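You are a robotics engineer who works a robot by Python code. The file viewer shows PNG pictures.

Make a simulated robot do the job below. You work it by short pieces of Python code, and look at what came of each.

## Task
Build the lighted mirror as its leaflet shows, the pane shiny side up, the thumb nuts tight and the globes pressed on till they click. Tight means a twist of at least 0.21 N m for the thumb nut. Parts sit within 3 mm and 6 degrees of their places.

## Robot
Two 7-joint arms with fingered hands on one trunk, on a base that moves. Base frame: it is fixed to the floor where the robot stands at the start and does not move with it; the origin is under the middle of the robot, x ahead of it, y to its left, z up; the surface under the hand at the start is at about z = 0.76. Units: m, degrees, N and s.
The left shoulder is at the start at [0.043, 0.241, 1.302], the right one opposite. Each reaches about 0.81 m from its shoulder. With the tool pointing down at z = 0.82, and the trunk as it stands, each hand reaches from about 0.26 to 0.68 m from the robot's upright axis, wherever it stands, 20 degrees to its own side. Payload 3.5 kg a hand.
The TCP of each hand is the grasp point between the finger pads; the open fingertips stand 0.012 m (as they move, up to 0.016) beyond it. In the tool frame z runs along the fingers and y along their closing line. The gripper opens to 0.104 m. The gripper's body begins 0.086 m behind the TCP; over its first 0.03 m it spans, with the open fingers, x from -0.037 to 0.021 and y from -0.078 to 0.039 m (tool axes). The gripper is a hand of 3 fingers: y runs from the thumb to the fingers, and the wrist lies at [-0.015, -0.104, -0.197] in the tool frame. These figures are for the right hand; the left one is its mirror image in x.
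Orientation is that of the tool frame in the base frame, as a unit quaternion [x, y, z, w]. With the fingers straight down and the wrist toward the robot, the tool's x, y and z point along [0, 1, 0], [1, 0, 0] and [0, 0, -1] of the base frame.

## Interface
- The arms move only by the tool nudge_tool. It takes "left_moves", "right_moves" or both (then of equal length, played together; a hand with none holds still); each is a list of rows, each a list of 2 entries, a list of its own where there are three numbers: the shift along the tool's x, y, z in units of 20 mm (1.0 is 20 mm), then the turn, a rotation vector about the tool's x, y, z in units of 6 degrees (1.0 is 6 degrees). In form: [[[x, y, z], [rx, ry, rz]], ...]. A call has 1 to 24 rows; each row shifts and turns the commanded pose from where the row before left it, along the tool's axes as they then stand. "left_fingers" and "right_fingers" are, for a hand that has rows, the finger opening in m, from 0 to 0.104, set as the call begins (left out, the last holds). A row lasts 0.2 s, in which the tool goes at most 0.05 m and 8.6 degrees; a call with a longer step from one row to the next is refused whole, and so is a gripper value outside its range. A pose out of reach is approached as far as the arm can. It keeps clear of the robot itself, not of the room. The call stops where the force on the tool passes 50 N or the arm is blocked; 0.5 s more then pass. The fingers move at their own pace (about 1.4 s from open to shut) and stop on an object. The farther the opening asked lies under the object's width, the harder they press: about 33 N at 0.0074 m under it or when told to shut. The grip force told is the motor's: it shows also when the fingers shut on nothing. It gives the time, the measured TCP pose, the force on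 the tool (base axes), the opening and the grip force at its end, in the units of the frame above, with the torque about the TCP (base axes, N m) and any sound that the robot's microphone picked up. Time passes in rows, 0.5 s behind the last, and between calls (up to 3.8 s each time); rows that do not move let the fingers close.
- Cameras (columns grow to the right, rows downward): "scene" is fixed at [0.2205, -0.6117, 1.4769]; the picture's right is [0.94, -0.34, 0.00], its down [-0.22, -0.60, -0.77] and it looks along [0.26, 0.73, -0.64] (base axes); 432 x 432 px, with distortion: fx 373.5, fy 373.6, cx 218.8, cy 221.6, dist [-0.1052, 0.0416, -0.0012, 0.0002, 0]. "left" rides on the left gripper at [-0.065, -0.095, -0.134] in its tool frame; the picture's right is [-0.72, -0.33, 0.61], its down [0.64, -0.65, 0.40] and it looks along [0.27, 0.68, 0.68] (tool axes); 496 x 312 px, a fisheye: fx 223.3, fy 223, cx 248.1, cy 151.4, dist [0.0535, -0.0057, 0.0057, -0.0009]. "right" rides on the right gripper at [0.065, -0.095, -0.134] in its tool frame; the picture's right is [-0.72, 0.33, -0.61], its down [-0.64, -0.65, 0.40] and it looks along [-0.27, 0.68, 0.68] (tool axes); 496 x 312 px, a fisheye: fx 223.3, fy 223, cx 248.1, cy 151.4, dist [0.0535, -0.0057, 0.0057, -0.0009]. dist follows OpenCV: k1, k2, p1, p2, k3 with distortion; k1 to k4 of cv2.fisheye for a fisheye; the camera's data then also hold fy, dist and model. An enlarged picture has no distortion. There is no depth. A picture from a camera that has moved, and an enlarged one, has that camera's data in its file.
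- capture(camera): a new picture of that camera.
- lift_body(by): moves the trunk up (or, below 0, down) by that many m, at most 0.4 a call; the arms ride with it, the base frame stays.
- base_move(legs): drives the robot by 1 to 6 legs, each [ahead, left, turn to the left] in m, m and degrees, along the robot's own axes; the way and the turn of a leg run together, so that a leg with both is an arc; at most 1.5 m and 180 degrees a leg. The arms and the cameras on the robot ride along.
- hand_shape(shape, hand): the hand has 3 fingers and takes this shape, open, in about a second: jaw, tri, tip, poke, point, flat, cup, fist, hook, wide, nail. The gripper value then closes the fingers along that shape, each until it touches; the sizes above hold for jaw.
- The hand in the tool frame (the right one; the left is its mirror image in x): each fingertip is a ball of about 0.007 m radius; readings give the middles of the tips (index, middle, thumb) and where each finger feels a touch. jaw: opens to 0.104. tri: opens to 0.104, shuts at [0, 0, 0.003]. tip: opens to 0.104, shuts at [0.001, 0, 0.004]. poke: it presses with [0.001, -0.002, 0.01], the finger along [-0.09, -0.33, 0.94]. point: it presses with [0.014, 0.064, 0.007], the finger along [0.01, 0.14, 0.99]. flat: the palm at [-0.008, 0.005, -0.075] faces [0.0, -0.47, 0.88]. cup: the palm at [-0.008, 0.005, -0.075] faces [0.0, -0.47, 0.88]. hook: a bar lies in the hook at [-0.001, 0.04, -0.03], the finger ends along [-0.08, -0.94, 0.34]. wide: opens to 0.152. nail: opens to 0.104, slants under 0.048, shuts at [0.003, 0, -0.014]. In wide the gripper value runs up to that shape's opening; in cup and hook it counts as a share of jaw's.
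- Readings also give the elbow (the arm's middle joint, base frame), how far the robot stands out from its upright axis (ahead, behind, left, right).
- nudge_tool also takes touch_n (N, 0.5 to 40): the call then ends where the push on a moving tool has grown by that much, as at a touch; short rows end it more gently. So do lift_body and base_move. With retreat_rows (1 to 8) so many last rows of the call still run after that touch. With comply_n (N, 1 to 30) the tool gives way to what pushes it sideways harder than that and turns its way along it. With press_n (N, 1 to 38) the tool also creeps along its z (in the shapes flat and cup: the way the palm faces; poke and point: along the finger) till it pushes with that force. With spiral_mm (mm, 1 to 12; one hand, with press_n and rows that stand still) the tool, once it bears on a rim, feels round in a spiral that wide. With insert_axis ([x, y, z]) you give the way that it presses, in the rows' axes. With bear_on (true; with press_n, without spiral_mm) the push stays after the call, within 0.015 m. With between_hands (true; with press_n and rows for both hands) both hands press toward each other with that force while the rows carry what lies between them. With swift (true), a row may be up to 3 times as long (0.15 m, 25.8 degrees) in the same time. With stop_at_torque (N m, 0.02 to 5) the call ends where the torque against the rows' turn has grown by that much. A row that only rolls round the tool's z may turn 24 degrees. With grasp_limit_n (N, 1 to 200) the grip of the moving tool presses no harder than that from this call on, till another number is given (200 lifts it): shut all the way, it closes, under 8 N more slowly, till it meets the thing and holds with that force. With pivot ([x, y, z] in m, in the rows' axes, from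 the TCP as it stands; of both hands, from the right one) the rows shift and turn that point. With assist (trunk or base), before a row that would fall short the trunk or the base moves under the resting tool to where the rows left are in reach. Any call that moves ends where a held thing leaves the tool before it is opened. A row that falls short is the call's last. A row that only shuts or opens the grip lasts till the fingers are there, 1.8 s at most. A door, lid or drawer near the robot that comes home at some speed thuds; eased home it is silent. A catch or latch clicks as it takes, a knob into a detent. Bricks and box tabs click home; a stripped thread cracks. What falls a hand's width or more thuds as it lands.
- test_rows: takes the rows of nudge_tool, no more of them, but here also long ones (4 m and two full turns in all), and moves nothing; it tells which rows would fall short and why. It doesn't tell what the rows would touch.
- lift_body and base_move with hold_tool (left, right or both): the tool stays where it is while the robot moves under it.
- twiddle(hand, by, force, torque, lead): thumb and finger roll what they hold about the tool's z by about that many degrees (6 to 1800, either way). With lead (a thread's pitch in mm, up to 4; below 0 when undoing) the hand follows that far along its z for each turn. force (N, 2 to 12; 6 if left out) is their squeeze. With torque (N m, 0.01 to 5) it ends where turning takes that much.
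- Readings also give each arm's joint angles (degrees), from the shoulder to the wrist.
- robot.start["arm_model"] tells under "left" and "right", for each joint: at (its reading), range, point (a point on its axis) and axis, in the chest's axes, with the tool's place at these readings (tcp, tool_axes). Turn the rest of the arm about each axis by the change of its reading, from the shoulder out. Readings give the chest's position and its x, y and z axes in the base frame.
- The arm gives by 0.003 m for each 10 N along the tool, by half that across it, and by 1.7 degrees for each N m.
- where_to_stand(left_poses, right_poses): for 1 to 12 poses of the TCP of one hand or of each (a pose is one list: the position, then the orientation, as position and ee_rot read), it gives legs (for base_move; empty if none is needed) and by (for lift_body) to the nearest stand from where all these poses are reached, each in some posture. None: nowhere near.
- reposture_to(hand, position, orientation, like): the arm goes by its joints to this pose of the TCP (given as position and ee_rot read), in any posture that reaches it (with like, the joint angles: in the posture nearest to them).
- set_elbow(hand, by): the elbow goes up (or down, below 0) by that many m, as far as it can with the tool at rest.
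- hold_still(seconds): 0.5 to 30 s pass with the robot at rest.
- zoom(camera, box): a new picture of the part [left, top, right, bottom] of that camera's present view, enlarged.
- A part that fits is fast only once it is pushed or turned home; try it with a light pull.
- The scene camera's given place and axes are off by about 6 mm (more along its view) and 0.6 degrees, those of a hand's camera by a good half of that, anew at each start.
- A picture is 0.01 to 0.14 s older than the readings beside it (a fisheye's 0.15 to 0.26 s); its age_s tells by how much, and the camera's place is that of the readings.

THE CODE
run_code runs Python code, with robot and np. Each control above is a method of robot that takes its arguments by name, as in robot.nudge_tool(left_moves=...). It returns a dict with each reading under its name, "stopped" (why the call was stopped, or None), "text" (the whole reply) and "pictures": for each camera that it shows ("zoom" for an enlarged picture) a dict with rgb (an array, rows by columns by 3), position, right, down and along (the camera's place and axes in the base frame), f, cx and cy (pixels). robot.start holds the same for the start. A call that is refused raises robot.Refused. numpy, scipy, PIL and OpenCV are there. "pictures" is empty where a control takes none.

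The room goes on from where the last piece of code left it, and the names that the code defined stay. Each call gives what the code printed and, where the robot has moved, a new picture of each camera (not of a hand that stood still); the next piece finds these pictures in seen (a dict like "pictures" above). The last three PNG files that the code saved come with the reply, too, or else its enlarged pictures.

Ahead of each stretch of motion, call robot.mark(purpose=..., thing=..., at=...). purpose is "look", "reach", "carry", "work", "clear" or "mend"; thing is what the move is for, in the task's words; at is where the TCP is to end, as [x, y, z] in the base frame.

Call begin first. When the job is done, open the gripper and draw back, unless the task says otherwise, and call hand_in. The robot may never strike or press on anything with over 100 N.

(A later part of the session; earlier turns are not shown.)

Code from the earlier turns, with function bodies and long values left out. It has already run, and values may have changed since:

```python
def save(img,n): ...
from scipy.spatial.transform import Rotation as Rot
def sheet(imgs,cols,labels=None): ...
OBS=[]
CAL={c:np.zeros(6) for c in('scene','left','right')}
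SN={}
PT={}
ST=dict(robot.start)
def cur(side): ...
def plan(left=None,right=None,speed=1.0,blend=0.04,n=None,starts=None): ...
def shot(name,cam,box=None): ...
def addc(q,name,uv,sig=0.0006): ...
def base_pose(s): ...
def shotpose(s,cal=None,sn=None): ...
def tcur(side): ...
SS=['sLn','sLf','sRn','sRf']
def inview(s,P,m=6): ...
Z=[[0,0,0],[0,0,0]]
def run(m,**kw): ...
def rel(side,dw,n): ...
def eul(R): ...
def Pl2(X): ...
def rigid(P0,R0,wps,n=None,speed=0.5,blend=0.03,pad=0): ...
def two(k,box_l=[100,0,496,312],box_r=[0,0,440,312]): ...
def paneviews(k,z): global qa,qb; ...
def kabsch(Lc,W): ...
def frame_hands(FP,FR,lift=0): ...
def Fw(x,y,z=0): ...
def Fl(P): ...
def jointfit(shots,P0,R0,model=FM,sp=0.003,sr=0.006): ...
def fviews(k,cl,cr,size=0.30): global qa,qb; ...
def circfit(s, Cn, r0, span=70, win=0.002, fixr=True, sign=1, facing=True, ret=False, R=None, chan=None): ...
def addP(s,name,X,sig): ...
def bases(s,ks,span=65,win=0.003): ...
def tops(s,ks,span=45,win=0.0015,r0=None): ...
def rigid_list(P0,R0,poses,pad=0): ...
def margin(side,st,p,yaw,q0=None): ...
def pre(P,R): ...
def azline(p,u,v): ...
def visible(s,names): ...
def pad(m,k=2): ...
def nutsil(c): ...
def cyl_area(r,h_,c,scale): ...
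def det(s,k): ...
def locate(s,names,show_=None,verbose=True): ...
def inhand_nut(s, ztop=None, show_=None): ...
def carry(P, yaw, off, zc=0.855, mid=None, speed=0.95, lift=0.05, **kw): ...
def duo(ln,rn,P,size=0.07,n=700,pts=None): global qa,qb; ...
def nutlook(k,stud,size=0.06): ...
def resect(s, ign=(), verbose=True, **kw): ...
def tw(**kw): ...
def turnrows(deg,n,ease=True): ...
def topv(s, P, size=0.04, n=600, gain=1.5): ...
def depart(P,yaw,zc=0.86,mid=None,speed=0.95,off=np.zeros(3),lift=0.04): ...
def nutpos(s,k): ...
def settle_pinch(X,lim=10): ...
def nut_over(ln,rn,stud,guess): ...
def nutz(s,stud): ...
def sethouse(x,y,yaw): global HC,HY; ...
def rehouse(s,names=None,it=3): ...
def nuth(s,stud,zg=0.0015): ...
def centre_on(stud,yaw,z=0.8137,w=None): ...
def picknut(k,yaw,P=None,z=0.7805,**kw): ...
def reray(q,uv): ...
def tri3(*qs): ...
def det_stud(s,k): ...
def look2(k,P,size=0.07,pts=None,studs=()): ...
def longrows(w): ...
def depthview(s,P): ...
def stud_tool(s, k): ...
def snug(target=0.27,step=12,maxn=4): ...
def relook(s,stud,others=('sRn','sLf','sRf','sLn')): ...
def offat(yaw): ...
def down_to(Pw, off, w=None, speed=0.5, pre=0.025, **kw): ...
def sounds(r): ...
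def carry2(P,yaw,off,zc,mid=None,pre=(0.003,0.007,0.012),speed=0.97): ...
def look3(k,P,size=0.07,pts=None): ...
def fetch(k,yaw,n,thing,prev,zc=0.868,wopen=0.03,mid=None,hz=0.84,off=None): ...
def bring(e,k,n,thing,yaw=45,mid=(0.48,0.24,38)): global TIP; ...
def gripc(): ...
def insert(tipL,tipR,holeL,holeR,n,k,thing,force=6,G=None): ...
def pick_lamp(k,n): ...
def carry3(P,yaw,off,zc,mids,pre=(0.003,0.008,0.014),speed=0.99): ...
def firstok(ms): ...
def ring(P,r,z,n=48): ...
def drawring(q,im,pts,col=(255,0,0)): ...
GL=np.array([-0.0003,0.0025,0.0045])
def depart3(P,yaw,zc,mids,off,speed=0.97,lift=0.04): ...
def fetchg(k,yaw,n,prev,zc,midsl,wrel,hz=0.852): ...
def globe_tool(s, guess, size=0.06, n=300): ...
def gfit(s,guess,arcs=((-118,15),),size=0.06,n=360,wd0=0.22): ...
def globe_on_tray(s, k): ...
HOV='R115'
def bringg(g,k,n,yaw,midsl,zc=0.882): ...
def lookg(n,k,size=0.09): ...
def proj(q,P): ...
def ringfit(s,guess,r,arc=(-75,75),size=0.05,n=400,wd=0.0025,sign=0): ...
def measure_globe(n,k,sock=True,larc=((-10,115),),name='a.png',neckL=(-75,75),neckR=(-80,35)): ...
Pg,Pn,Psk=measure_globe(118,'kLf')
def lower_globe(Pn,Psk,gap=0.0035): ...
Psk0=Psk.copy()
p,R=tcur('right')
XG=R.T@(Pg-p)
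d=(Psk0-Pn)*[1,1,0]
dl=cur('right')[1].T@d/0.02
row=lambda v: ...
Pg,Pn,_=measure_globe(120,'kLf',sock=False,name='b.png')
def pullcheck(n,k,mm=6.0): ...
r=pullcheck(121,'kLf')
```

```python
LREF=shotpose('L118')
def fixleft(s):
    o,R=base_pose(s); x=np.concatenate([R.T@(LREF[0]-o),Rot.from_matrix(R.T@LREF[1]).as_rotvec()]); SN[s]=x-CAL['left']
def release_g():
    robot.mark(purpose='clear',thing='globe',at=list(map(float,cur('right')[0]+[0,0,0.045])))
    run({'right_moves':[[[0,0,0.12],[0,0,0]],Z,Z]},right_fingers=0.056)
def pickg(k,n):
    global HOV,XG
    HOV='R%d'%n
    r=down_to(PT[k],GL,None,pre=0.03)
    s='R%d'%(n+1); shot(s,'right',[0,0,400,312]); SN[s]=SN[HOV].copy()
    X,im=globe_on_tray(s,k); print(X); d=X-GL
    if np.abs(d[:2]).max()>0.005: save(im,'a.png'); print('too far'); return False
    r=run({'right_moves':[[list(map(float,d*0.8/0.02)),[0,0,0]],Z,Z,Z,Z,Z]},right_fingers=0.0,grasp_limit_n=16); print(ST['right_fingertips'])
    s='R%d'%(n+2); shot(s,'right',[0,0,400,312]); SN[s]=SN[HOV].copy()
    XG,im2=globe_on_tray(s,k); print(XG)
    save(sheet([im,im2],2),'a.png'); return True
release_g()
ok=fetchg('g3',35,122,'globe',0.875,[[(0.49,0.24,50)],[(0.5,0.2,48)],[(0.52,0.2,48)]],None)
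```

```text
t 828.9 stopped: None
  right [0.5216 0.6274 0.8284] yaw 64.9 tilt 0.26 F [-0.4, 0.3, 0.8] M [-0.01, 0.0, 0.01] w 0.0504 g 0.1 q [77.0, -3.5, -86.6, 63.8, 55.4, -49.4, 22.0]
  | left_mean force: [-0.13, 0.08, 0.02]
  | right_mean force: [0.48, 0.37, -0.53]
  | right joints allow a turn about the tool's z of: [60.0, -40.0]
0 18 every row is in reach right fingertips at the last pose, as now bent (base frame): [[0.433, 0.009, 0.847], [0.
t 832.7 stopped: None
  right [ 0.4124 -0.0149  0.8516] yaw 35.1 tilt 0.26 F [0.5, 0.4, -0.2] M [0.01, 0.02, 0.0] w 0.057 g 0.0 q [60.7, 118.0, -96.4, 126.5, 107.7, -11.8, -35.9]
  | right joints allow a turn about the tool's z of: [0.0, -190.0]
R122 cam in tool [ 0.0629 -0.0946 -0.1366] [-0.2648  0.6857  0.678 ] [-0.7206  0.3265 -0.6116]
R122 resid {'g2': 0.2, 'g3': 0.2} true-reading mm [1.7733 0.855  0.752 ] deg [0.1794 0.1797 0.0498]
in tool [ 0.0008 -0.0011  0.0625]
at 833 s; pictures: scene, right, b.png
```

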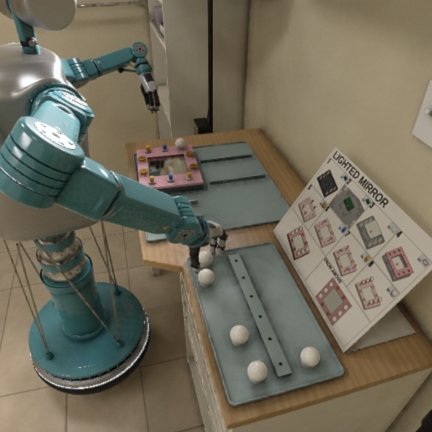

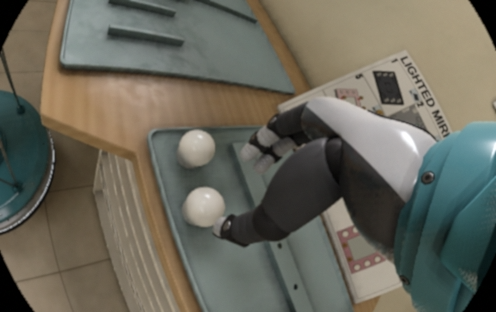

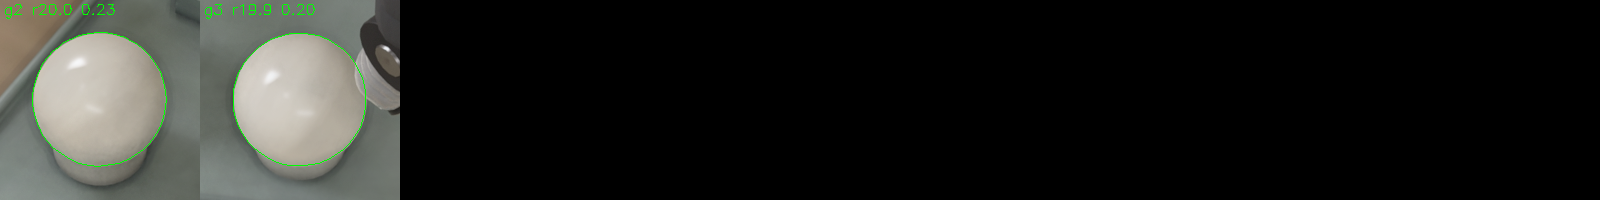

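```python
pickg('g3',122)
```

```text
t 833.9 stopped: None
  right [ 0.4071 -0.0186  0.7933] yaw 35.2 tilt 0.23 F [-0.3, -1.2, -0.5] M [0.0, -0.02, -0.03] w 0.057 g 0.1 q [64.8, 110.3, -109.2, 120.2, 108.2, -4.3, -41.4]
  | right joints allow a turn about the tool's z of: [0.0, 0.0]
R123 cam in tool [ 0.0637 -0.0942 -0.1359] [-0.2697  0.6831  0.6787] [-0.7175  0.3275 -0.6148]
fit 0.98 globe-PT [-0.0001 -0.0006  0.    ]
[0.0006 0.0052 0.0035]
t 835.6 stopped: None
  right [ 0.4083 -0.0171  0.7936] yaw 35.2 tilt 0.11 F [-1.1, 0.9, 0.4] M [0.0, -0.01, 0.0] w 0.0331 g 16.2 q [62.1, 109.7, -106.8, 120.3, 107.3, -3.5, -39.6]
  | left_mean force: [0.09, 0.38, -0.05]
  | right_mean force: [0.0, 0.23, 0.09]
  | right_touch: [[0.0076, 0.0196, 0.0041], [-0.0061, 0.0175, 0.0052], [-0.0009, -0.0189, 0.0031]]
  | right joints allow a turn about the tool's z of: [0.0, 0.0]
[[0.0089, 0.0227, 0.0041], [-0.009, 0.0226, 0.0041], [0.0, -0.0244, 0.0029]]
R124 cam in tool [ 0.0643 -0.0944 -0.1367] [-0.2694  0.6848  0.6771] [-0.7177  0.3261 -0.6153]
fit 1.0 globe-PT [-0.0015 -0.0013  0.    ]
[-0.0004  0.0017  0.0048]
at 836 s; pictures: scene, right, a.png
```

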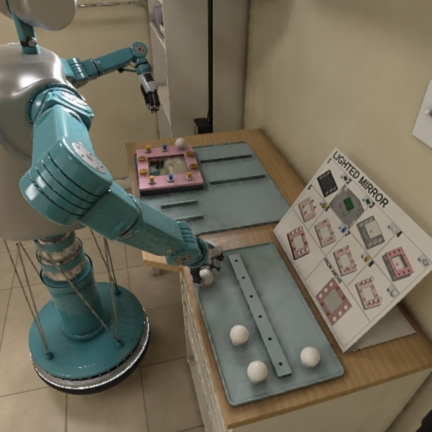

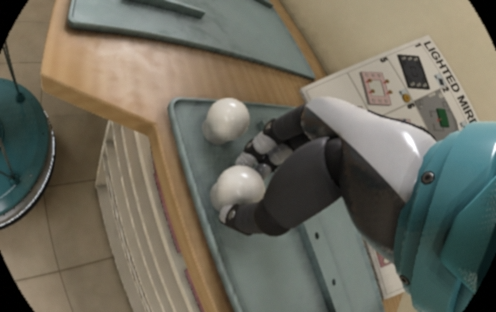

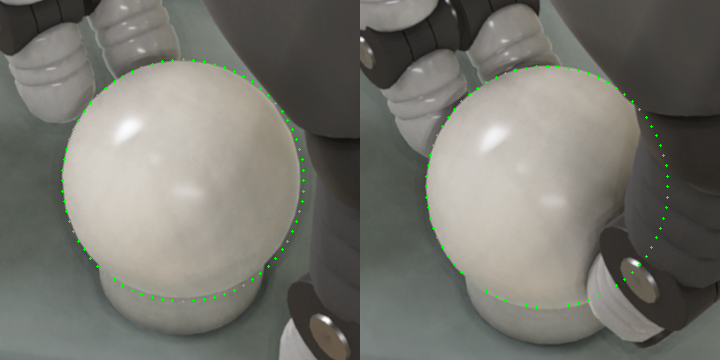

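```python
def lookg(n,k,size=0.09):
    ln,rn='L%d'%n,'R%d'%n
    shot(ln,'left',[100,0,400,200]); fixleft(ln)
    shot(rn,'right',[0,0,400,312])
    for it in range(2):
        for st in SS:
            if inview(rn,PT[st]):
                c,uv,im=det_stud(rn,st)
                if uv is not None: addc(c,st,uv,0.001)
        for g in PLACED:
            if inview(rn,PT[g]):
                ok,c,uv,h,sg,info=det(rn,g)
                if ok: addc(c,g,uv,max(sg,0.0012))
        resect(rn,verbose=it==1)
    p,R=tcur('right'); Pg=p+R@XG; print('globe-socket',Pg-PT[k])
PLACED=[]
def placed(k):
    PT['g'+k]=PT[k]+[0.0002,0.0001,0.0182]; PLACED.append('g'+k)
placed('kLf')
bringg('g3','kLm',125,72,[[(0.47,0.26,58)],[(0.5,0.26,58)]])
Pg,Pn,Psk=measure_globe(125,'kLm',larc=((10,115),(-115,-80)))
```

```text
0 21 every row is in reach right fingertips at the last pose, as now bent (base frame): [[0.462, 0.66, 0.851], [0.4
t 840.3 stopped: None
  right [0.4687 0.6352 0.8572] yaw 71.7 tilt 0.11 F [0.2, -0.3, 0.9] M [-0.02, 0.03, 0.02] w 0.0307 g 15.8 q [77.2, -2.9, -85.1, 75.2, 53.5, -55.6, 23.6]
  | right_touch: [[0.0081, 0.0184, 0.004], [-0.0061, 0.0173, 0.0043], [0.0006, -0.0191, 0.003]]
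  | right joints allow a turn about the tool's z of: [70.0, -50.0]
L125 cam in tool [-0.0645 -0.0972 -0.1343] [0.2702 0.6838 0.6779] [-0.7176 -0.3264  0.6152]
R125 cam in tool [ 0.0642 -0.0947 -0.1348] [-0.2698  0.6825  0.6793] [-0.7168  0.3287 -0.615 ]
R125 resid {'sLn': 0.1, 'sLf': 0.1} true-reading mm [-0.0769 -1.2278 -1.5818] deg [-0.3532  0.0222 -0.0303]
globe-socket [0.0061 0.0002 0.0454]
sphere-PT [ 0.0045 -0.0003  0.0464] neck-PT [ 0.0048 -0.0006  0.0223] socket-PT [ 0.0003 -0.0001 -0.0006] err mm [0.16 0.01 0.03]
neck-sphere [ 0.0002 -0.0004 -0.0242] neck-socket [ 0.0045 -0.0006  0.0228] sphere in tool [0.0009 0.0007 0.0038]
at 840 s; pictures: scene, right, a.png
```

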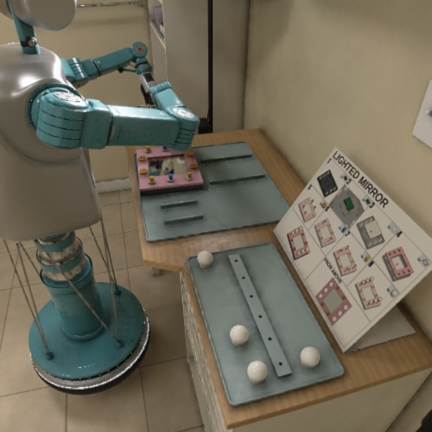

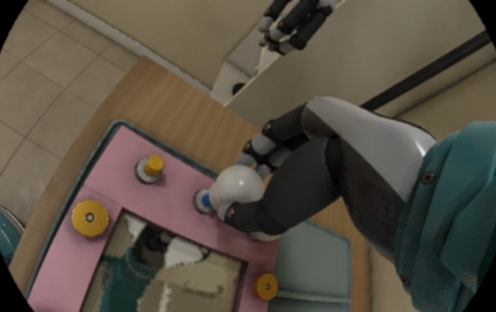

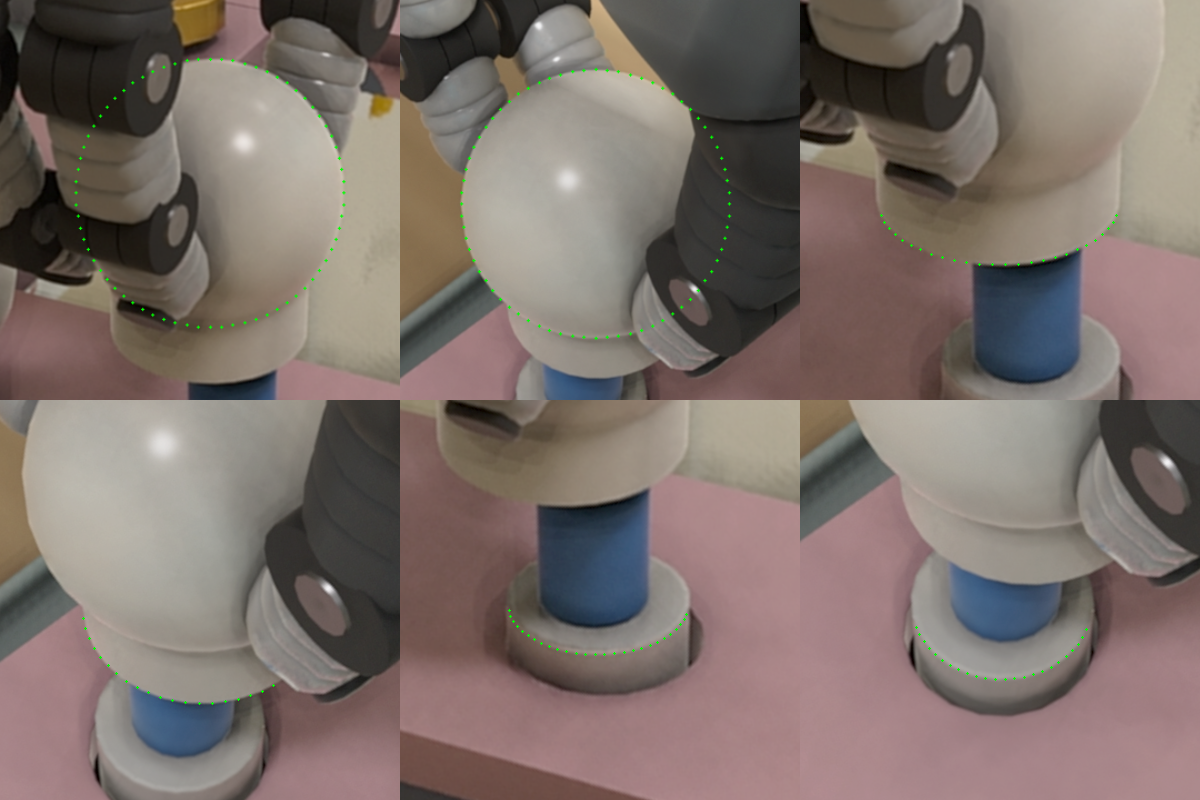

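```python
def lower_globe(n,k,Pg,Pn,Psk,gap=0.006,**kw):
    global XG,Psk0
    p,R=tcur('right'); XG=R.T@(Pg-p); Psk0=Psk.copy()
    d=Psk+[0,0,gap]-Pn; p0,R0=cur('right')
    r=run(pad(plan(right=[(p0+d*[1,1,0.15],R0),(p0+d,R0)],n=5,blend=0.003),1))
    lookg(n,k); a,b,_=measure_globe(n,k,sock=False,**kw); print('neck-socket',b-Psk0); return a,b
Pg,Pn=lower_globe(126,'kLm',Pg,Pn,Psk,larc=((10,115),))
```

```text
t 841.8 stopped: None
  right [0.4607 0.6358 0.8376] yaw 71.7 tilt 0.11 F [-0.3, -0.1, -0.7] M [-0.03, 0.03, 0.0] w 0.0306 g 15.8 q [75.2, -3.3, -86.1, 74.6, 51.3, -54.3, 24.4]
  | right_touch: [[0.0065, 0.018, 0.0039], [-0.0062, 0.0159, 0.0049], [-0.0012, -0.0187, 0.0027]]
  | right joints allow a turn about the tool's z of: [70.0, -50.0]
L126 cam in tool [-0.0658 -0.0956 -0.1342] [0.2693 0.6837 0.6782] [-0.719  -0.3257  0.6139]
R126 cam in tool [ 0.0644 -0.0946 -0.1352] [-0.2706  0.6823  0.6792] [-0.7184  0.3265 -0.6142]
R126 resid {'sLn': 0.1, 'sLf': 0.1} true-reading mm [ 1.6713 -1.4025  0.4317] deg [-0.2978 -0.0452 -0.0789]
globe-socket [-0.0017  0.0002  0.0289]
sphere-PT [-0.0012 -0.0003  0.0289] neck-PT [-0.0013 -0.0003  0.005 ] socket-PT [0. 0. 0.] err mm [0.18 0.06 0.  ]
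neck-sphere [-0.0001  0.0001 -0.0239] neck-socket [-0.0013 -0.0003  0.005 ] sphere in tool [0.0003 0.0004 0.0038]
neck-socket [-0.0015 -0.0002  0.0056]
at 842 s; pictures: scene, right, a.png
```

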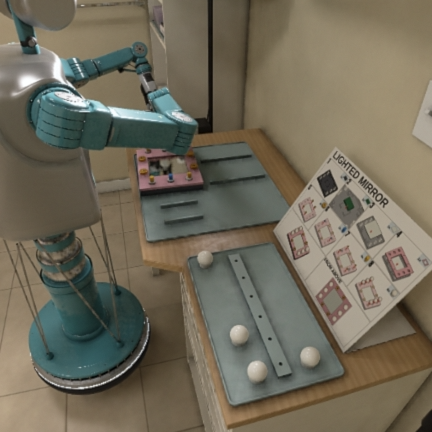

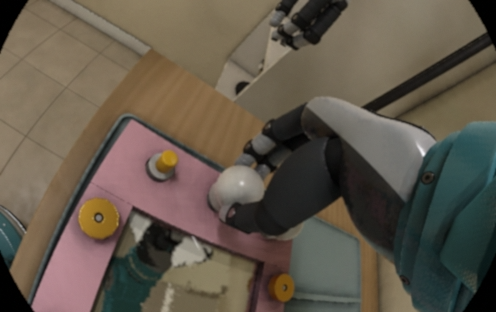

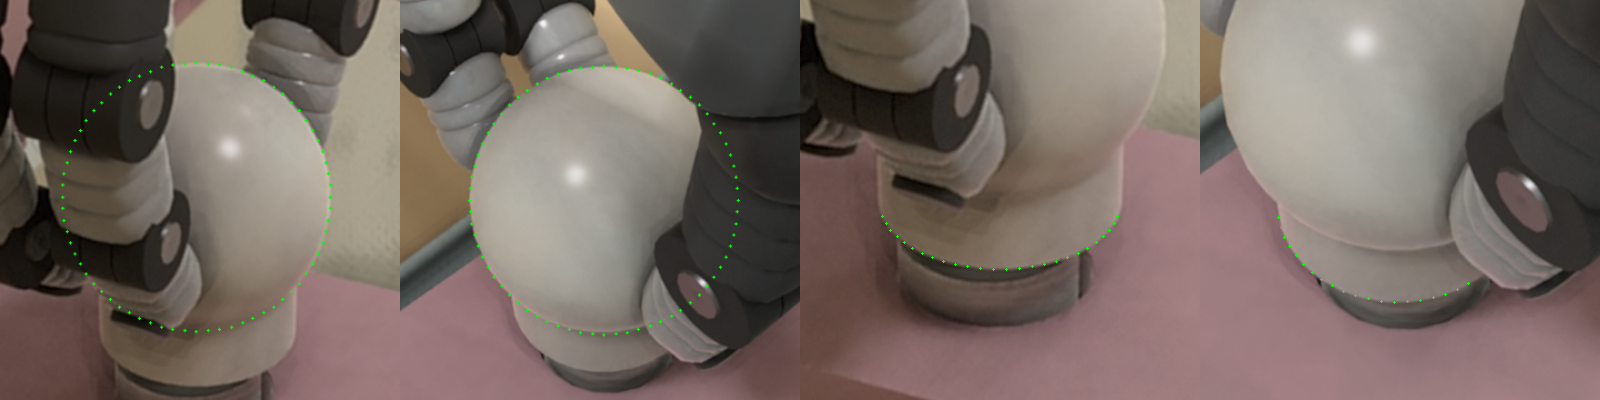

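```python
def press_globe(n,k,Pg,Pn,force=7,**kw):
    global XG
    p,R=tcur('right'); XG=R.T@(Pg-p)
    d=(Psk0-Pn)*[1,1,0]; dl=cur('right')[1].T@d/0.02
    robot.mark(purpose='work',thing='globe',at=list(map(float,PT[k]+[0,0,0.022])))
    r=run({'right_moves':[row(dl)]+[Z]*9},press_n=force); snd=sounds(r); print(snd)
    lookg(n,k); a,b,_=measure_globe(n,k,sock=False,name='b.png',**kw); print('neck-socket',b-Psk0)
    return bool(snd) and b[2]-PT[k][2]<-0.005
def pullcheck(n,k,mm=6.0):
    r=run({'right_moves':[[[0,0,-mm/20/3],[0,0,0]]]*3+[Z,Z,Z]}); print(sounds(r))
    return ST['right_mean force'][2]
ok=press_globe(127,'kLm',Pg,Pn,larc=((10,115),))
if ok: print('pull',pullcheck(128,'kLm',6.0))
```

```text
t 844.0 stopped: None
  right [0.4628 0.6361 0.827 ] yaw 71.7 tilt 0.23 F [-0.2, -0.8, 5.0] M [0.01, 0.0, -0.02] w 0.0307 g 16.1 q [74.0, -3.6, -86.5, 73.0, 50.7, -52.8, 23.5]
  | left_mean force: [0.11, -0.01, 0.0]
  | right_mean force: [-0.23, -1.12, 4.23]
  | right_touch: [[0.0074, 0.0177, 0.0025], [-0.0061, 0.0175, 0.0035], [-0.0002, -0.0203, 0.0032]]
  | right joints allow a turn about the tool's z of: [70.0, -50.0]
  | heard: snap
['heard: snap']
L127 cam in tool [-0.0659 -0.0966 -0.1336] [0.2682 0.6834 0.679 ] [-0.72   -0.3261  0.6126]
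R127 cam in tool [ 0.0633 -0.095  -0.1357] [-0.2704  0.6847  0.6768] [-0.7184  0.3245 -0.6153]
R127 resid {'sLn': 0.1, 'sLf': 0.1} true-reading mm [ 1.1003 -1.4611 -0.3999] deg [-0.1019  0.0058 -0.0657]
globe-socket [ 0.0003 -0.0001  0.0174]
sphere-PT [ 0.0006 -0.0001  0.0179] neck-PT [ 0.0009  0.0003 -0.0068] socket-PT [0. 0. 0.] err mm [0.23 0.05 0.  ]
neck-sphere [ 0.0003  0.0004 -0.0246] neck-socket [ 0.0009  0.0003 -0.0068] sphere in tool [-0.      0.0005  0.0033]
neck-socket [ 0.0007  0.0004 -0.0062]
t 845.3 stopped: None
  right [0.4616 0.6363 0.8272] yaw 71.7 tilt 0.11 F [0.6, -0.6, -4.5] M [0.03, -0.02, -0.01] w 0.0307 g 15.7 q [74.1, -3.5, -86.3, 73.3, 50.8, -53.2, 23.6]
  | left_mean force: [-0.15, 0.25, -0.19]
  | right_mean force: [-0.14, 0.48, -4.59]
  | right_touch: [[0.0071, 0.0186, 0.0026], [-0.0059, 0.0171, 0.0039], [-0.0003, -0.0192, 0.003]]
  | right joints allow a turn about the tool's z of: [70.0, -50.0]
[]
pull -4.59
at 845 s; pictures: scene, right, b.png
```

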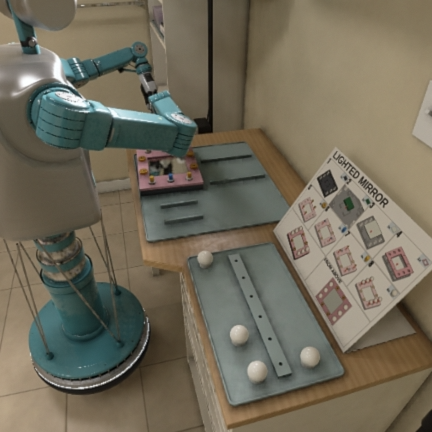

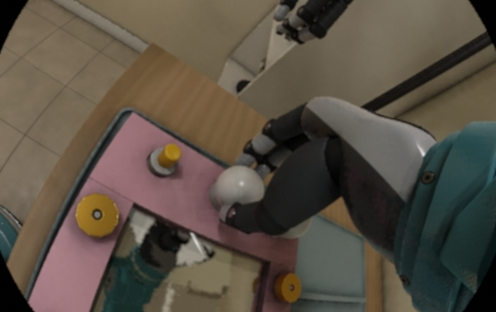

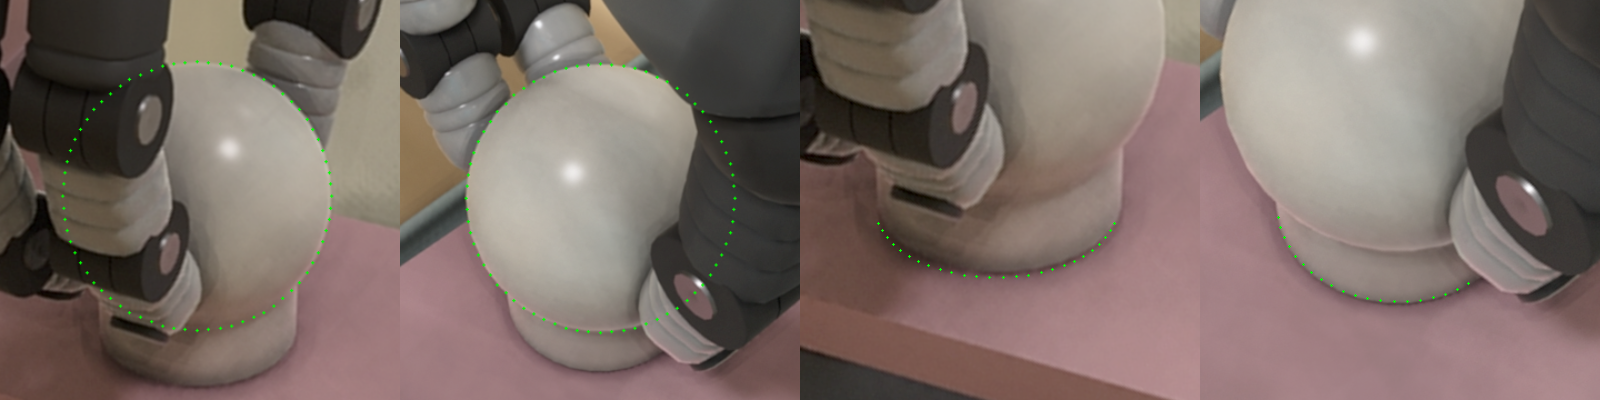

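```python
placed('kLm'); release_g()
ok=fetchg('g2',62,129,'globe',0.875,[[(0.47,0.28,66)],[(0.5,0.26,66)]],None)
p,R=tcur('right')
if ok and np.abs((R.T@(PT['g2']-p))[:2]).max()<0.012 and any(o[0]=='R129' and o[1]=='g2' for o in OBS): pickg('g2',129)
```

```text
t 846.4 stopped: None
  right [0.4616 0.6364 0.8274] yaw 71.7 tilt 0.11 F [0.8, 0.1, -0.3] M [-0.02, 0.0, 0.0] w 0.0488 g 0.0 q [74.1, -3.6, -86.3, 73.2, 50.8, -53.2, 23.5]
  | left_mean force: [0.08, -0.07, -0.22]
  | right_mean force: [0.21, -0.15, -0.31]
  | right joints allow a turn about the tool's z of: [70.0, -50.0]
0 17 every row is in reach right fingertips at the last pose, as now bent (base frame): [[0.439, 0.08, 0.849], [0.4
t 850.1 stopped: None
  right [0.4305 0.0453 0.852 ] yaw 62.3 tilt 0.26 F [1.5, 0.6, 0.2] M [0.01, 0.01, -0.02] w 0.0571 g 0.0 q [68.7, 106.7, -93.7, 123.0, 114.3, -29.8, -56.3]
  | right joints allow a turn about the tool's z of: [10.0, -180.0]
R129 cam in tool [ 0.0617 -0.0946 -0.1371] [-0.2686  0.685   0.6772] [-0.7185  0.3257 -0.6145]
R129 resid {'g2': 0.0} true-reading mm [1.8914 0.9226 2.6992] deg [ 0.0192  0.0587 -0.0473]
in tool [0.0024 0.0022 0.0648]
t 851.5 stopped: None
  right [0.4279 0.0469 0.793 ] yaw 62.0 tilt 0.26 F [-0.1, -0.1, -0.3] M [-0.04, -0.01, 0.0] w 0.0571 g 0.2 q [66.0, 99.7, -101.9, 117.3, 116.8, -20.1, -63.3]
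  | right joints allow a turn about the tool's z of: [0.0, -180.0]
R130 cam in tool [ 0.0643 -0.0948 -0.1356] [-0.27    0.6833  0.6784] [-0.7186  0.326  -0.6143]
fit 0.98 globe-PT [-0.0018  0.0017 -0.    ]
[-0.0007  0.003   0.0042]
t 854.1 stopped: None
  right [0.4292 0.0468 0.7944] yaw 62.0 tilt 0.23 F [0.8, 0.1, -0.4] M [0.02, 0.0, 0.0] w 0.0306 g 15.8 q [66.0, 99.7, -101.6, 117.3, 116.5, -20.3, -62.8]
  | left_mean force: [-0.37, 0.15, 0.31]
  | right_mean force: [-0.08, -0.12, -0.03]
  | right_touch: [[0.0074, 0.0156, 0.0044], [-0.0069, 0.0157, 0.0031], [0.0005, -0.021, 0.0023]]
  | right joints allow a turn about the tool's z of: [0.0, -180.0]
[[0.0096, 0.0202, 0.0032], [-0.0101, 0.0202, 0.0024], [-0.0001, -0.026, 0.0022]]
R131 cam in tool [ 0.0635 -0.0947 -0.1362] [-0.268   0.684   0.6785] [-0.7188  0.327  -0.6135]
fit 0.96 globe-PT [-0.0003  0.0003 -0.    ]
[-0.0012  0.0016  0.0061]
at 854 s; pictures: scene, right, b.png, a.png
```

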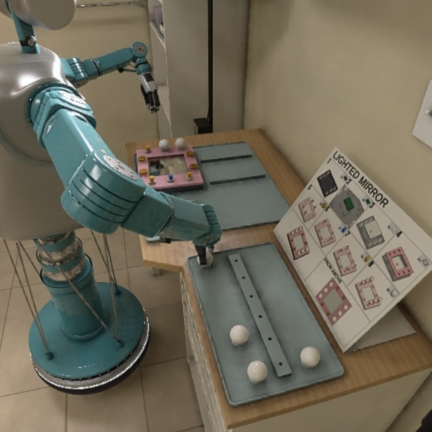

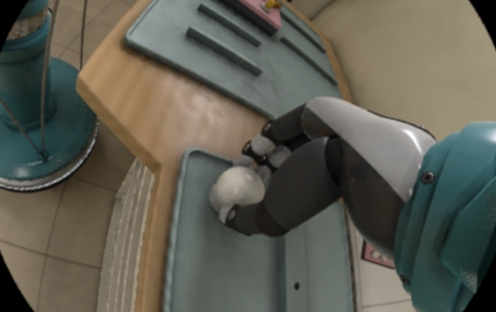

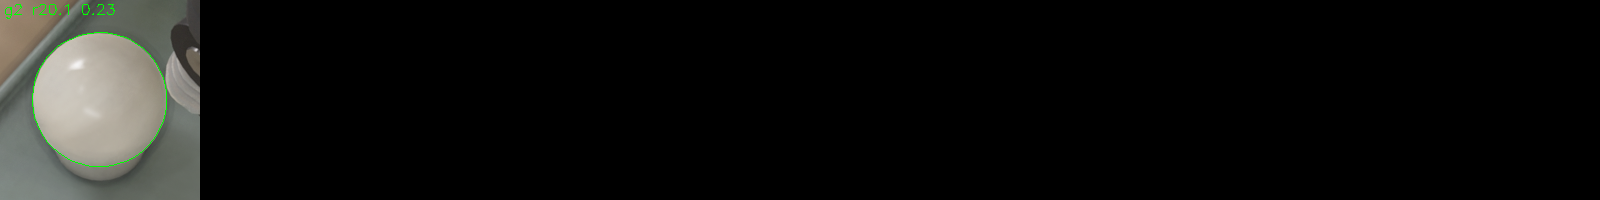

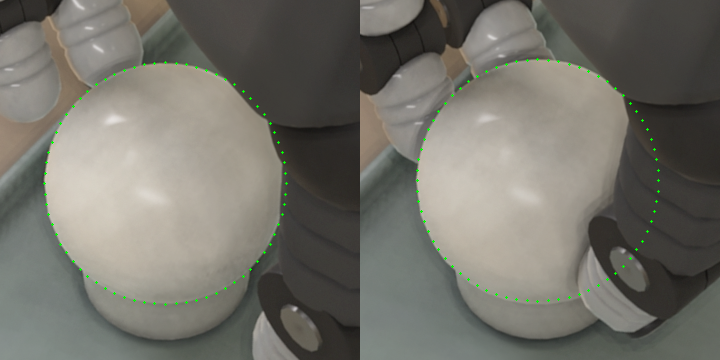

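```python
XG=np.array([-0.0008,0.0008,0.0045])
bringg('g2','kLn',132,68,[[(0.44,0.3,66)],[(0.48,0.28,66)]])
Pg,Pn,Psk=measure_globe(132,'kLn',larc=((-115,115),))
```

```text
0 20 every row is in reach right fingertips at the last pose, as now bent (base frame): [[0.396, 0.666, 0.855], [0.
t 858.3 stopped: None
  right [0.3972 0.6424 0.8594] yaw 68.2 tilt 0.34 F [-0.7, 0.3, -0.9] M [-0.01, 0.0, 0.0] w 0.0296 g 15.3 q [74.8, -5.1, -87.5, 86.7, 42.3, -63.5, 41.3]
  | right_touch: [[0.0058, 0.0171, 0.0033], [-0.0066, 0.0164, 0.004], [0.0002, -0.0211, 0.0031]]
  | right joints allow a turn about the tool's z of: [60.0, -80.0]
L132 cam in tool [-0.0653 -0.094  -0.1321] [0.2694 0.6835 0.6784] [-0.719  -0.326   0.6139]
R132 cam in tool [ 0.0636 -0.0954 -0.1351] [-0.2686  0.6824  0.6798] [-0.7191  0.3275 -0.6129]
R132 resid {'sLn': 0.0, 'sLf': 0.1} true-reading mm [ 2.133  -0.7601  3.2098] deg [-0.2293 -0.0511 -0.0641]
globe-socket [-0.0018 -0.0015  0.0527]
sphere-PT [-0.0031 -0.0033  0.0544] neck-PT [-0.0031 -0.0032  0.0305] socket-PT [ 0.0003 -0.0002 -0.0004] err mm [0.46 0.24 0.1 ]
neck-sphere [-0.0001  0.0001 -0.0239] neck-socket [-0.0034 -0.0029  0.0309] sphere in tool [-0.0003 -0.0013  0.0028]
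at 858 s; pictures: scene, right, a.png
```

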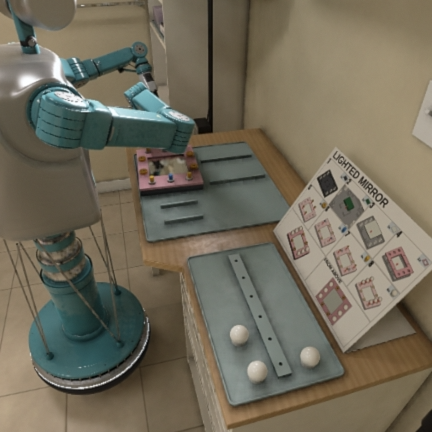

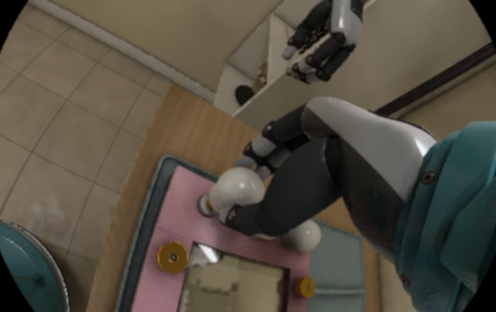

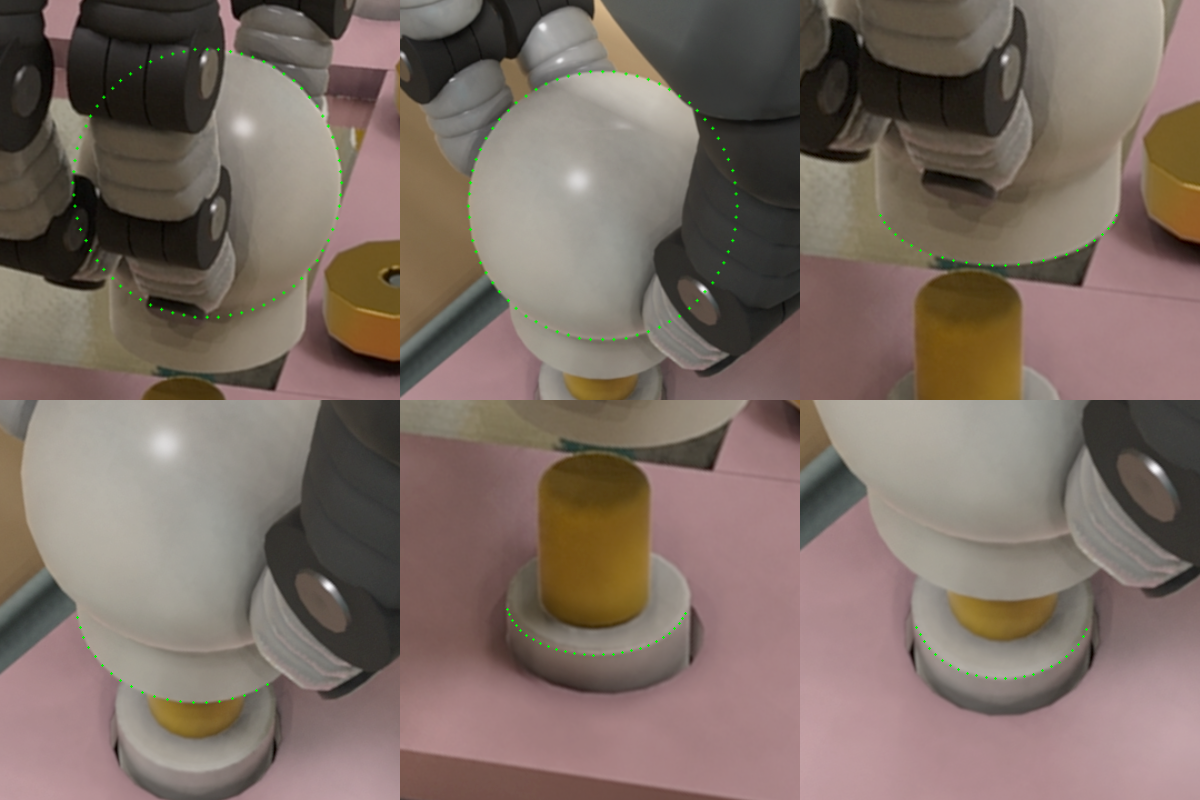

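```python
Pg,Pn=lower_globe(133,'kLn',Pg,Pn,Psk,larc=((10,115),))
```

```text
t 859.5 stopped: None
  right [0.403  0.6464 0.8352] yaw 68.3 tilt 0.46 F [0.2, 0.2, 0.1] M [0.02, 0.01, -0.01] w 0.0296 g 15.7 q [72.5, -6.0, -88.7, 82.5, 40.8, -60.0, 39.8]
  | right_touch: [[0.0062, 0.0167, 0.0042], [-0.0072, 0.0153, 0.0034], [0.0003, -0.0213, 0.0036]]
  | right joints allow a turn about the tool's z of: [50.0, -70.0]
L133 cam in tool [-0.0654 -0.0941 -0.1321] [0.2693 0.6837 0.6783] [-0.719  -0.3258  0.6139]
R133 cam in tool [ 0.0636 -0.094  -0.1347] [-0.2678  0.6839  0.6786] [-0.7196  0.3264 -0.6129]
R133 resid {'sLn': 0.1, 'sLf': 0.4, 'gkLf': 0.5} true-reading mm [ 0.1723 -0.2677  1.362 ] deg [-0.0516  0.1581 -0.0816]
globe-socket [0.0008 0.0012 0.0283]
sphere-PT [0.0012 0.0015 0.027 ] neck-PT [0.001  0.0021 0.0034] socket-PT [0. 0. 0.] err mm [0.12 0.07 0.  ]
neck-sphere [-0.0001  0.0006 -0.0237] neck-socket [0.001  0.0021 0.0034] sphere in tool [-0.0005 -0.0009  0.0041]
neck-socket [0.0007 0.0023 0.0038]
at 860 s; pictures: scene, right, a.png
```

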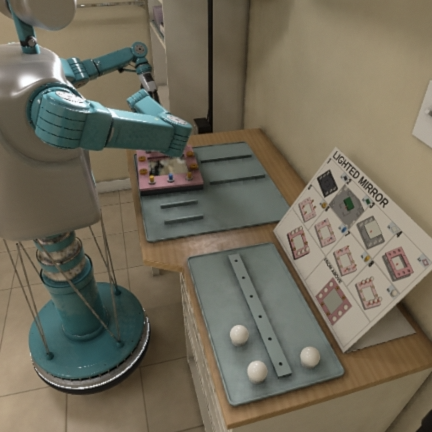

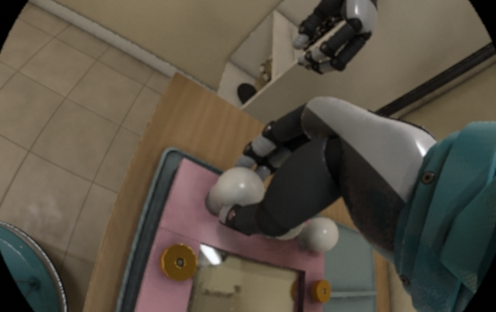

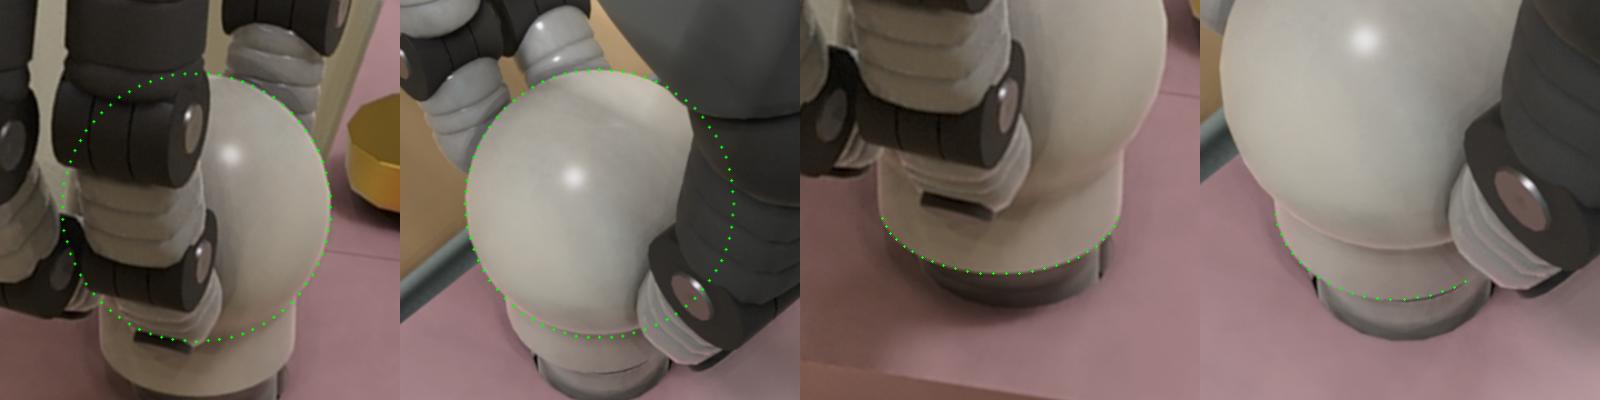

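```python
Pn=np.array([(Pn[0]+Pg[0])/2,(Pn[1]+Pg[1])/2,Pn[2]])
ok=press_globe(134,'kLn',Pg,Pn,larc=((10,115),))
if ok: print('pull',pullcheck(135,'kLn',6.0))
```

```text
t 861.7 stopped: None
  right [0.4008 0.6459 0.8263] yaw 68.3 tilt 0.57 F [1.1, -0.9, 7.4] M [-0.04, -0.03, 0.0] w 0.0299 g 16.4 q [71.5, -5.7, -89.2, 82.4, 39.7, -59.3, 40.0]
  | left_mean force: [0.09, -0.08, -0.19]
  | right_mean force: [0.15, -0.55, 4.42]
  | right_touch: [[0.0058, 0.0169, 0.0039], [-0.0077, 0.0159, 0.0044], [-0.0008, -0.0214, 0.0024]]
  | right joints allow a turn about the tool's z of: [60.0, -70.0]
  | heard: snap
['heard: snap']
L134 cam in tool [-0.0657 -0.0949 -0.1329] [0.2694 0.6836 0.6783] [-0.7189 -0.3259  0.614 ]
R134 cam in tool [ 0.0634 -0.0955 -0.1369] [-0.2687  0.6836  0.6785] [-0.7199  0.3255 -0.613 ]
R134 resid {'sLn': 0.2, 'sLf': 0.4, 'gkLf': 0.4} true-reading mm [ 0.9635 -1.621   1.5569] deg [-0.0314  0.228  -0.0741]
globe-socket [-0.0002 -0.0003  0.0183]
sphere-PT [0.0004 0.0001 0.0182] neck-PT [ 0.0006  0.0007 -0.0064] socket-PT [0. 0. 0.] err mm [0.09 0.05 0.  ]
neck-sphere [ 0.0002  0.0005 -0.0246] neck-socket [ 0.0006  0.0007 -0.0064] sphere in tool [-0.001  -0.0003  0.0042]
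neck-socket [ 0.0003  0.0009 -0.0059]
t 863.1 stopped: None
  right [0.4007 0.6451 0.828 ] yaw 68.3 tilt 0.46 F [-0.8, 0.0, -4.7] M [0.0, 0.03, -0.02] w 0.0289 g 16.4 q [71.6, -5.7, -89.0, 82.7, 39.8, -59.7, 40.0]
  | left_mean force: [-0.02, 0.25, 0.08]
  | right_mean force: [-0.29, 0.33, -4.13]
  | right_touch: [[0.006, 0.0173, 0.0033], [-0.0065, 0.0157, 0.0039], [0.0, -0.0214, 0.0038]]
  | right joints allow a turn about the tool's z of: [60.0, -70.0]
[]
pull -4.13
at 863 s; pictures: scene, right, b.png
```

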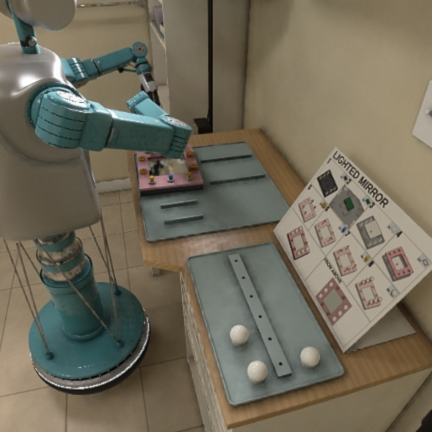

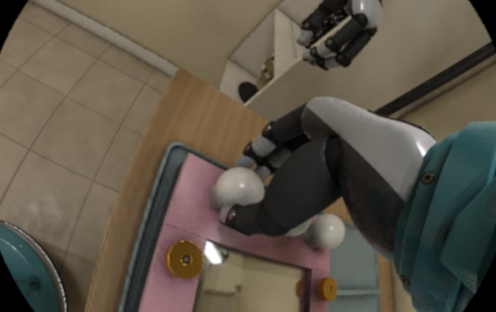

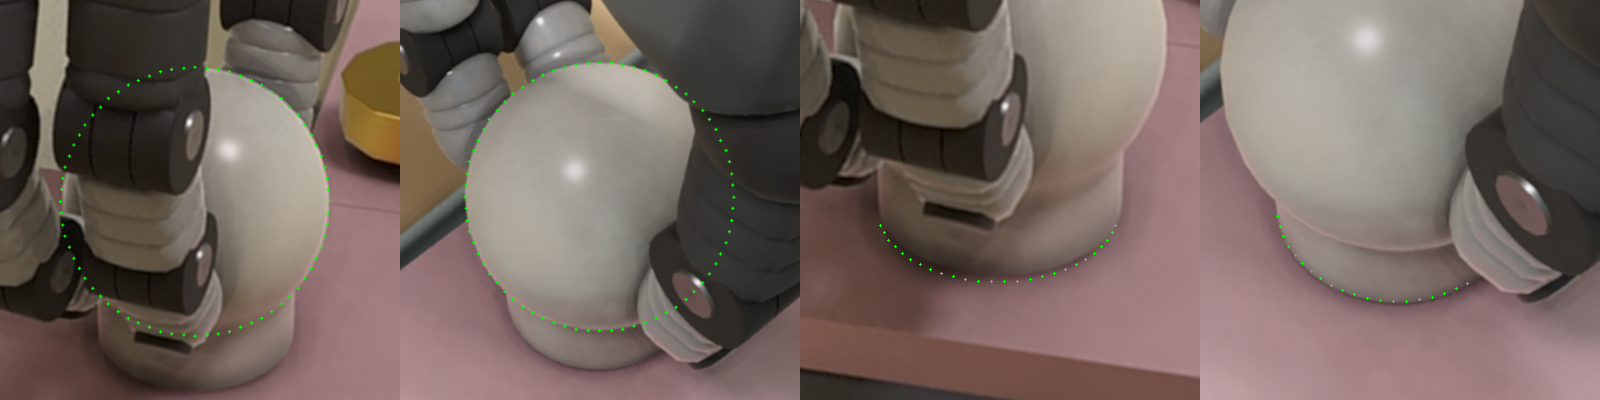

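```python
placed('kLn'); release_g()
ok=fetchg('g4',42,136,'globe',0.875,[[(0.45,0.24,58)],[(0.48,0.22,58)]],None)
p,R=tcur('right')
if ok and np.abs((R.T@(PT['g4']-p))[:2]).max()<0.012 and any(o[0]=='R136' and o[1]=='g4' for o in OBS): pickg('g4',136)
```

```text
t 864.2 stopped: None
  right [0.4014 0.6453 0.8268] yaw 68.3 tilt 0.46 F [0.1, -0.3, 0.0] M [-0.01, 0.01, 0.01] w 0.0485 g 0.1 q [71.6, -5.6, -89.0, 82.5, 39.8, -59.4, 39.8]
  | left_mean force: [0.31, 0.08, -0.02]
  | right_mean force: [-0.23, 0.32, 0.09]
  | right joints allow a turn about the tool's z of: [60.0, -70.0]
0 23 every row is in reach right fingertips at the last pose, as now bent (base frame): [[0.441, -0.169, 0.85], [0.
t 869.3 stopped: None
  right [ 0.4202 -0.1992  0.8574] yaw 41.6 tilt 0.00 F [0.5, -0.6, -0.5] M [-0.01, -0.02, 0.01] w 0.0578 g 0.1 q [90.4, 115.0, -110.4, 81.2, 140.9, -53.5, -87.5]
  | right joints allow a turn about the tool's z of: [90.0, -110.0]
R136 cam in tool [ 0.062  -0.0939 -0.1356] [-0.2663  0.6834  0.6797] [-0.7175  0.3303 -0.6133]
R136 resid {'g4': 0.2, 'g5': 0.2, 'g6': 0.1} true-reading mm [2.0919 0.7284 0.3162] deg [-0.2015  0.2025  0.4704]
in tool [-0.0018  0.0056  0.0678]
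t 870.5 stopped: None
  right [ 0.4226 -0.1979  0.7908] yaw 41.6 tilt 0.00 F [-0.1, 0.2, -0.3] M [0.01, -0.01, 0.01] w 0.0578 g 0.1 q [100.0, 108.7, -129.8, 74.0, 150.1, -47.6, -98.4]
  | right joints allow a turn about the tool's z of: [70.0, -100.0]
R137 cam in tool [ 0.0631 -0.0951 -0.137 ] [-0.2687  0.682   0.6802] [-0.7171  0.3298 -0.614 ]
fit 1.0 globe-PT [-0.0012 -0.0006 -0.    ]
[-0.0016  0.0027  0.0026]
t 872.2 stopped: None
  right [ 0.424  -0.1982  0.7928] yaw 41.6 tilt 0.16 F [0.4, 0.5, -0.2] M [-0.01, 0.0, -0.01] w 0.0316 g 16.3 q [99.9, 108.6, -129.5, 73.9, 149.9, -47.8, -98.1]
  | left_mean force: [-0.13, 0.08, 0.25]
  | right_mean force: [0.06, -0.16, 0.22]
  | right_touch: [[0.0072, 0.0178, 0.0039], [-0.008, 0.0169, 0.0044], [-0.0001, -0.0182, 0.0028]]
  | right joints allow a turn about the tool's z of: [70.0, -100.0]
[[0.0096, 0.0206, 0.004], [-0.008, 0.0227, 0.0044], [0.0002, -0.0239, 0.0032]]
R138 cam in tool [ 0.0619 -0.0948 -0.1368] [-0.2681  0.6845  0.6779] [-0.7167  0.3285 -0.6151]
fit 1.0 globe-PT [ 0.0014 -0.0017 -0.    ]
[-0.0018  0.0023  0.0047]
at 872 s; pictures: scene, right, b.png, a.png
```

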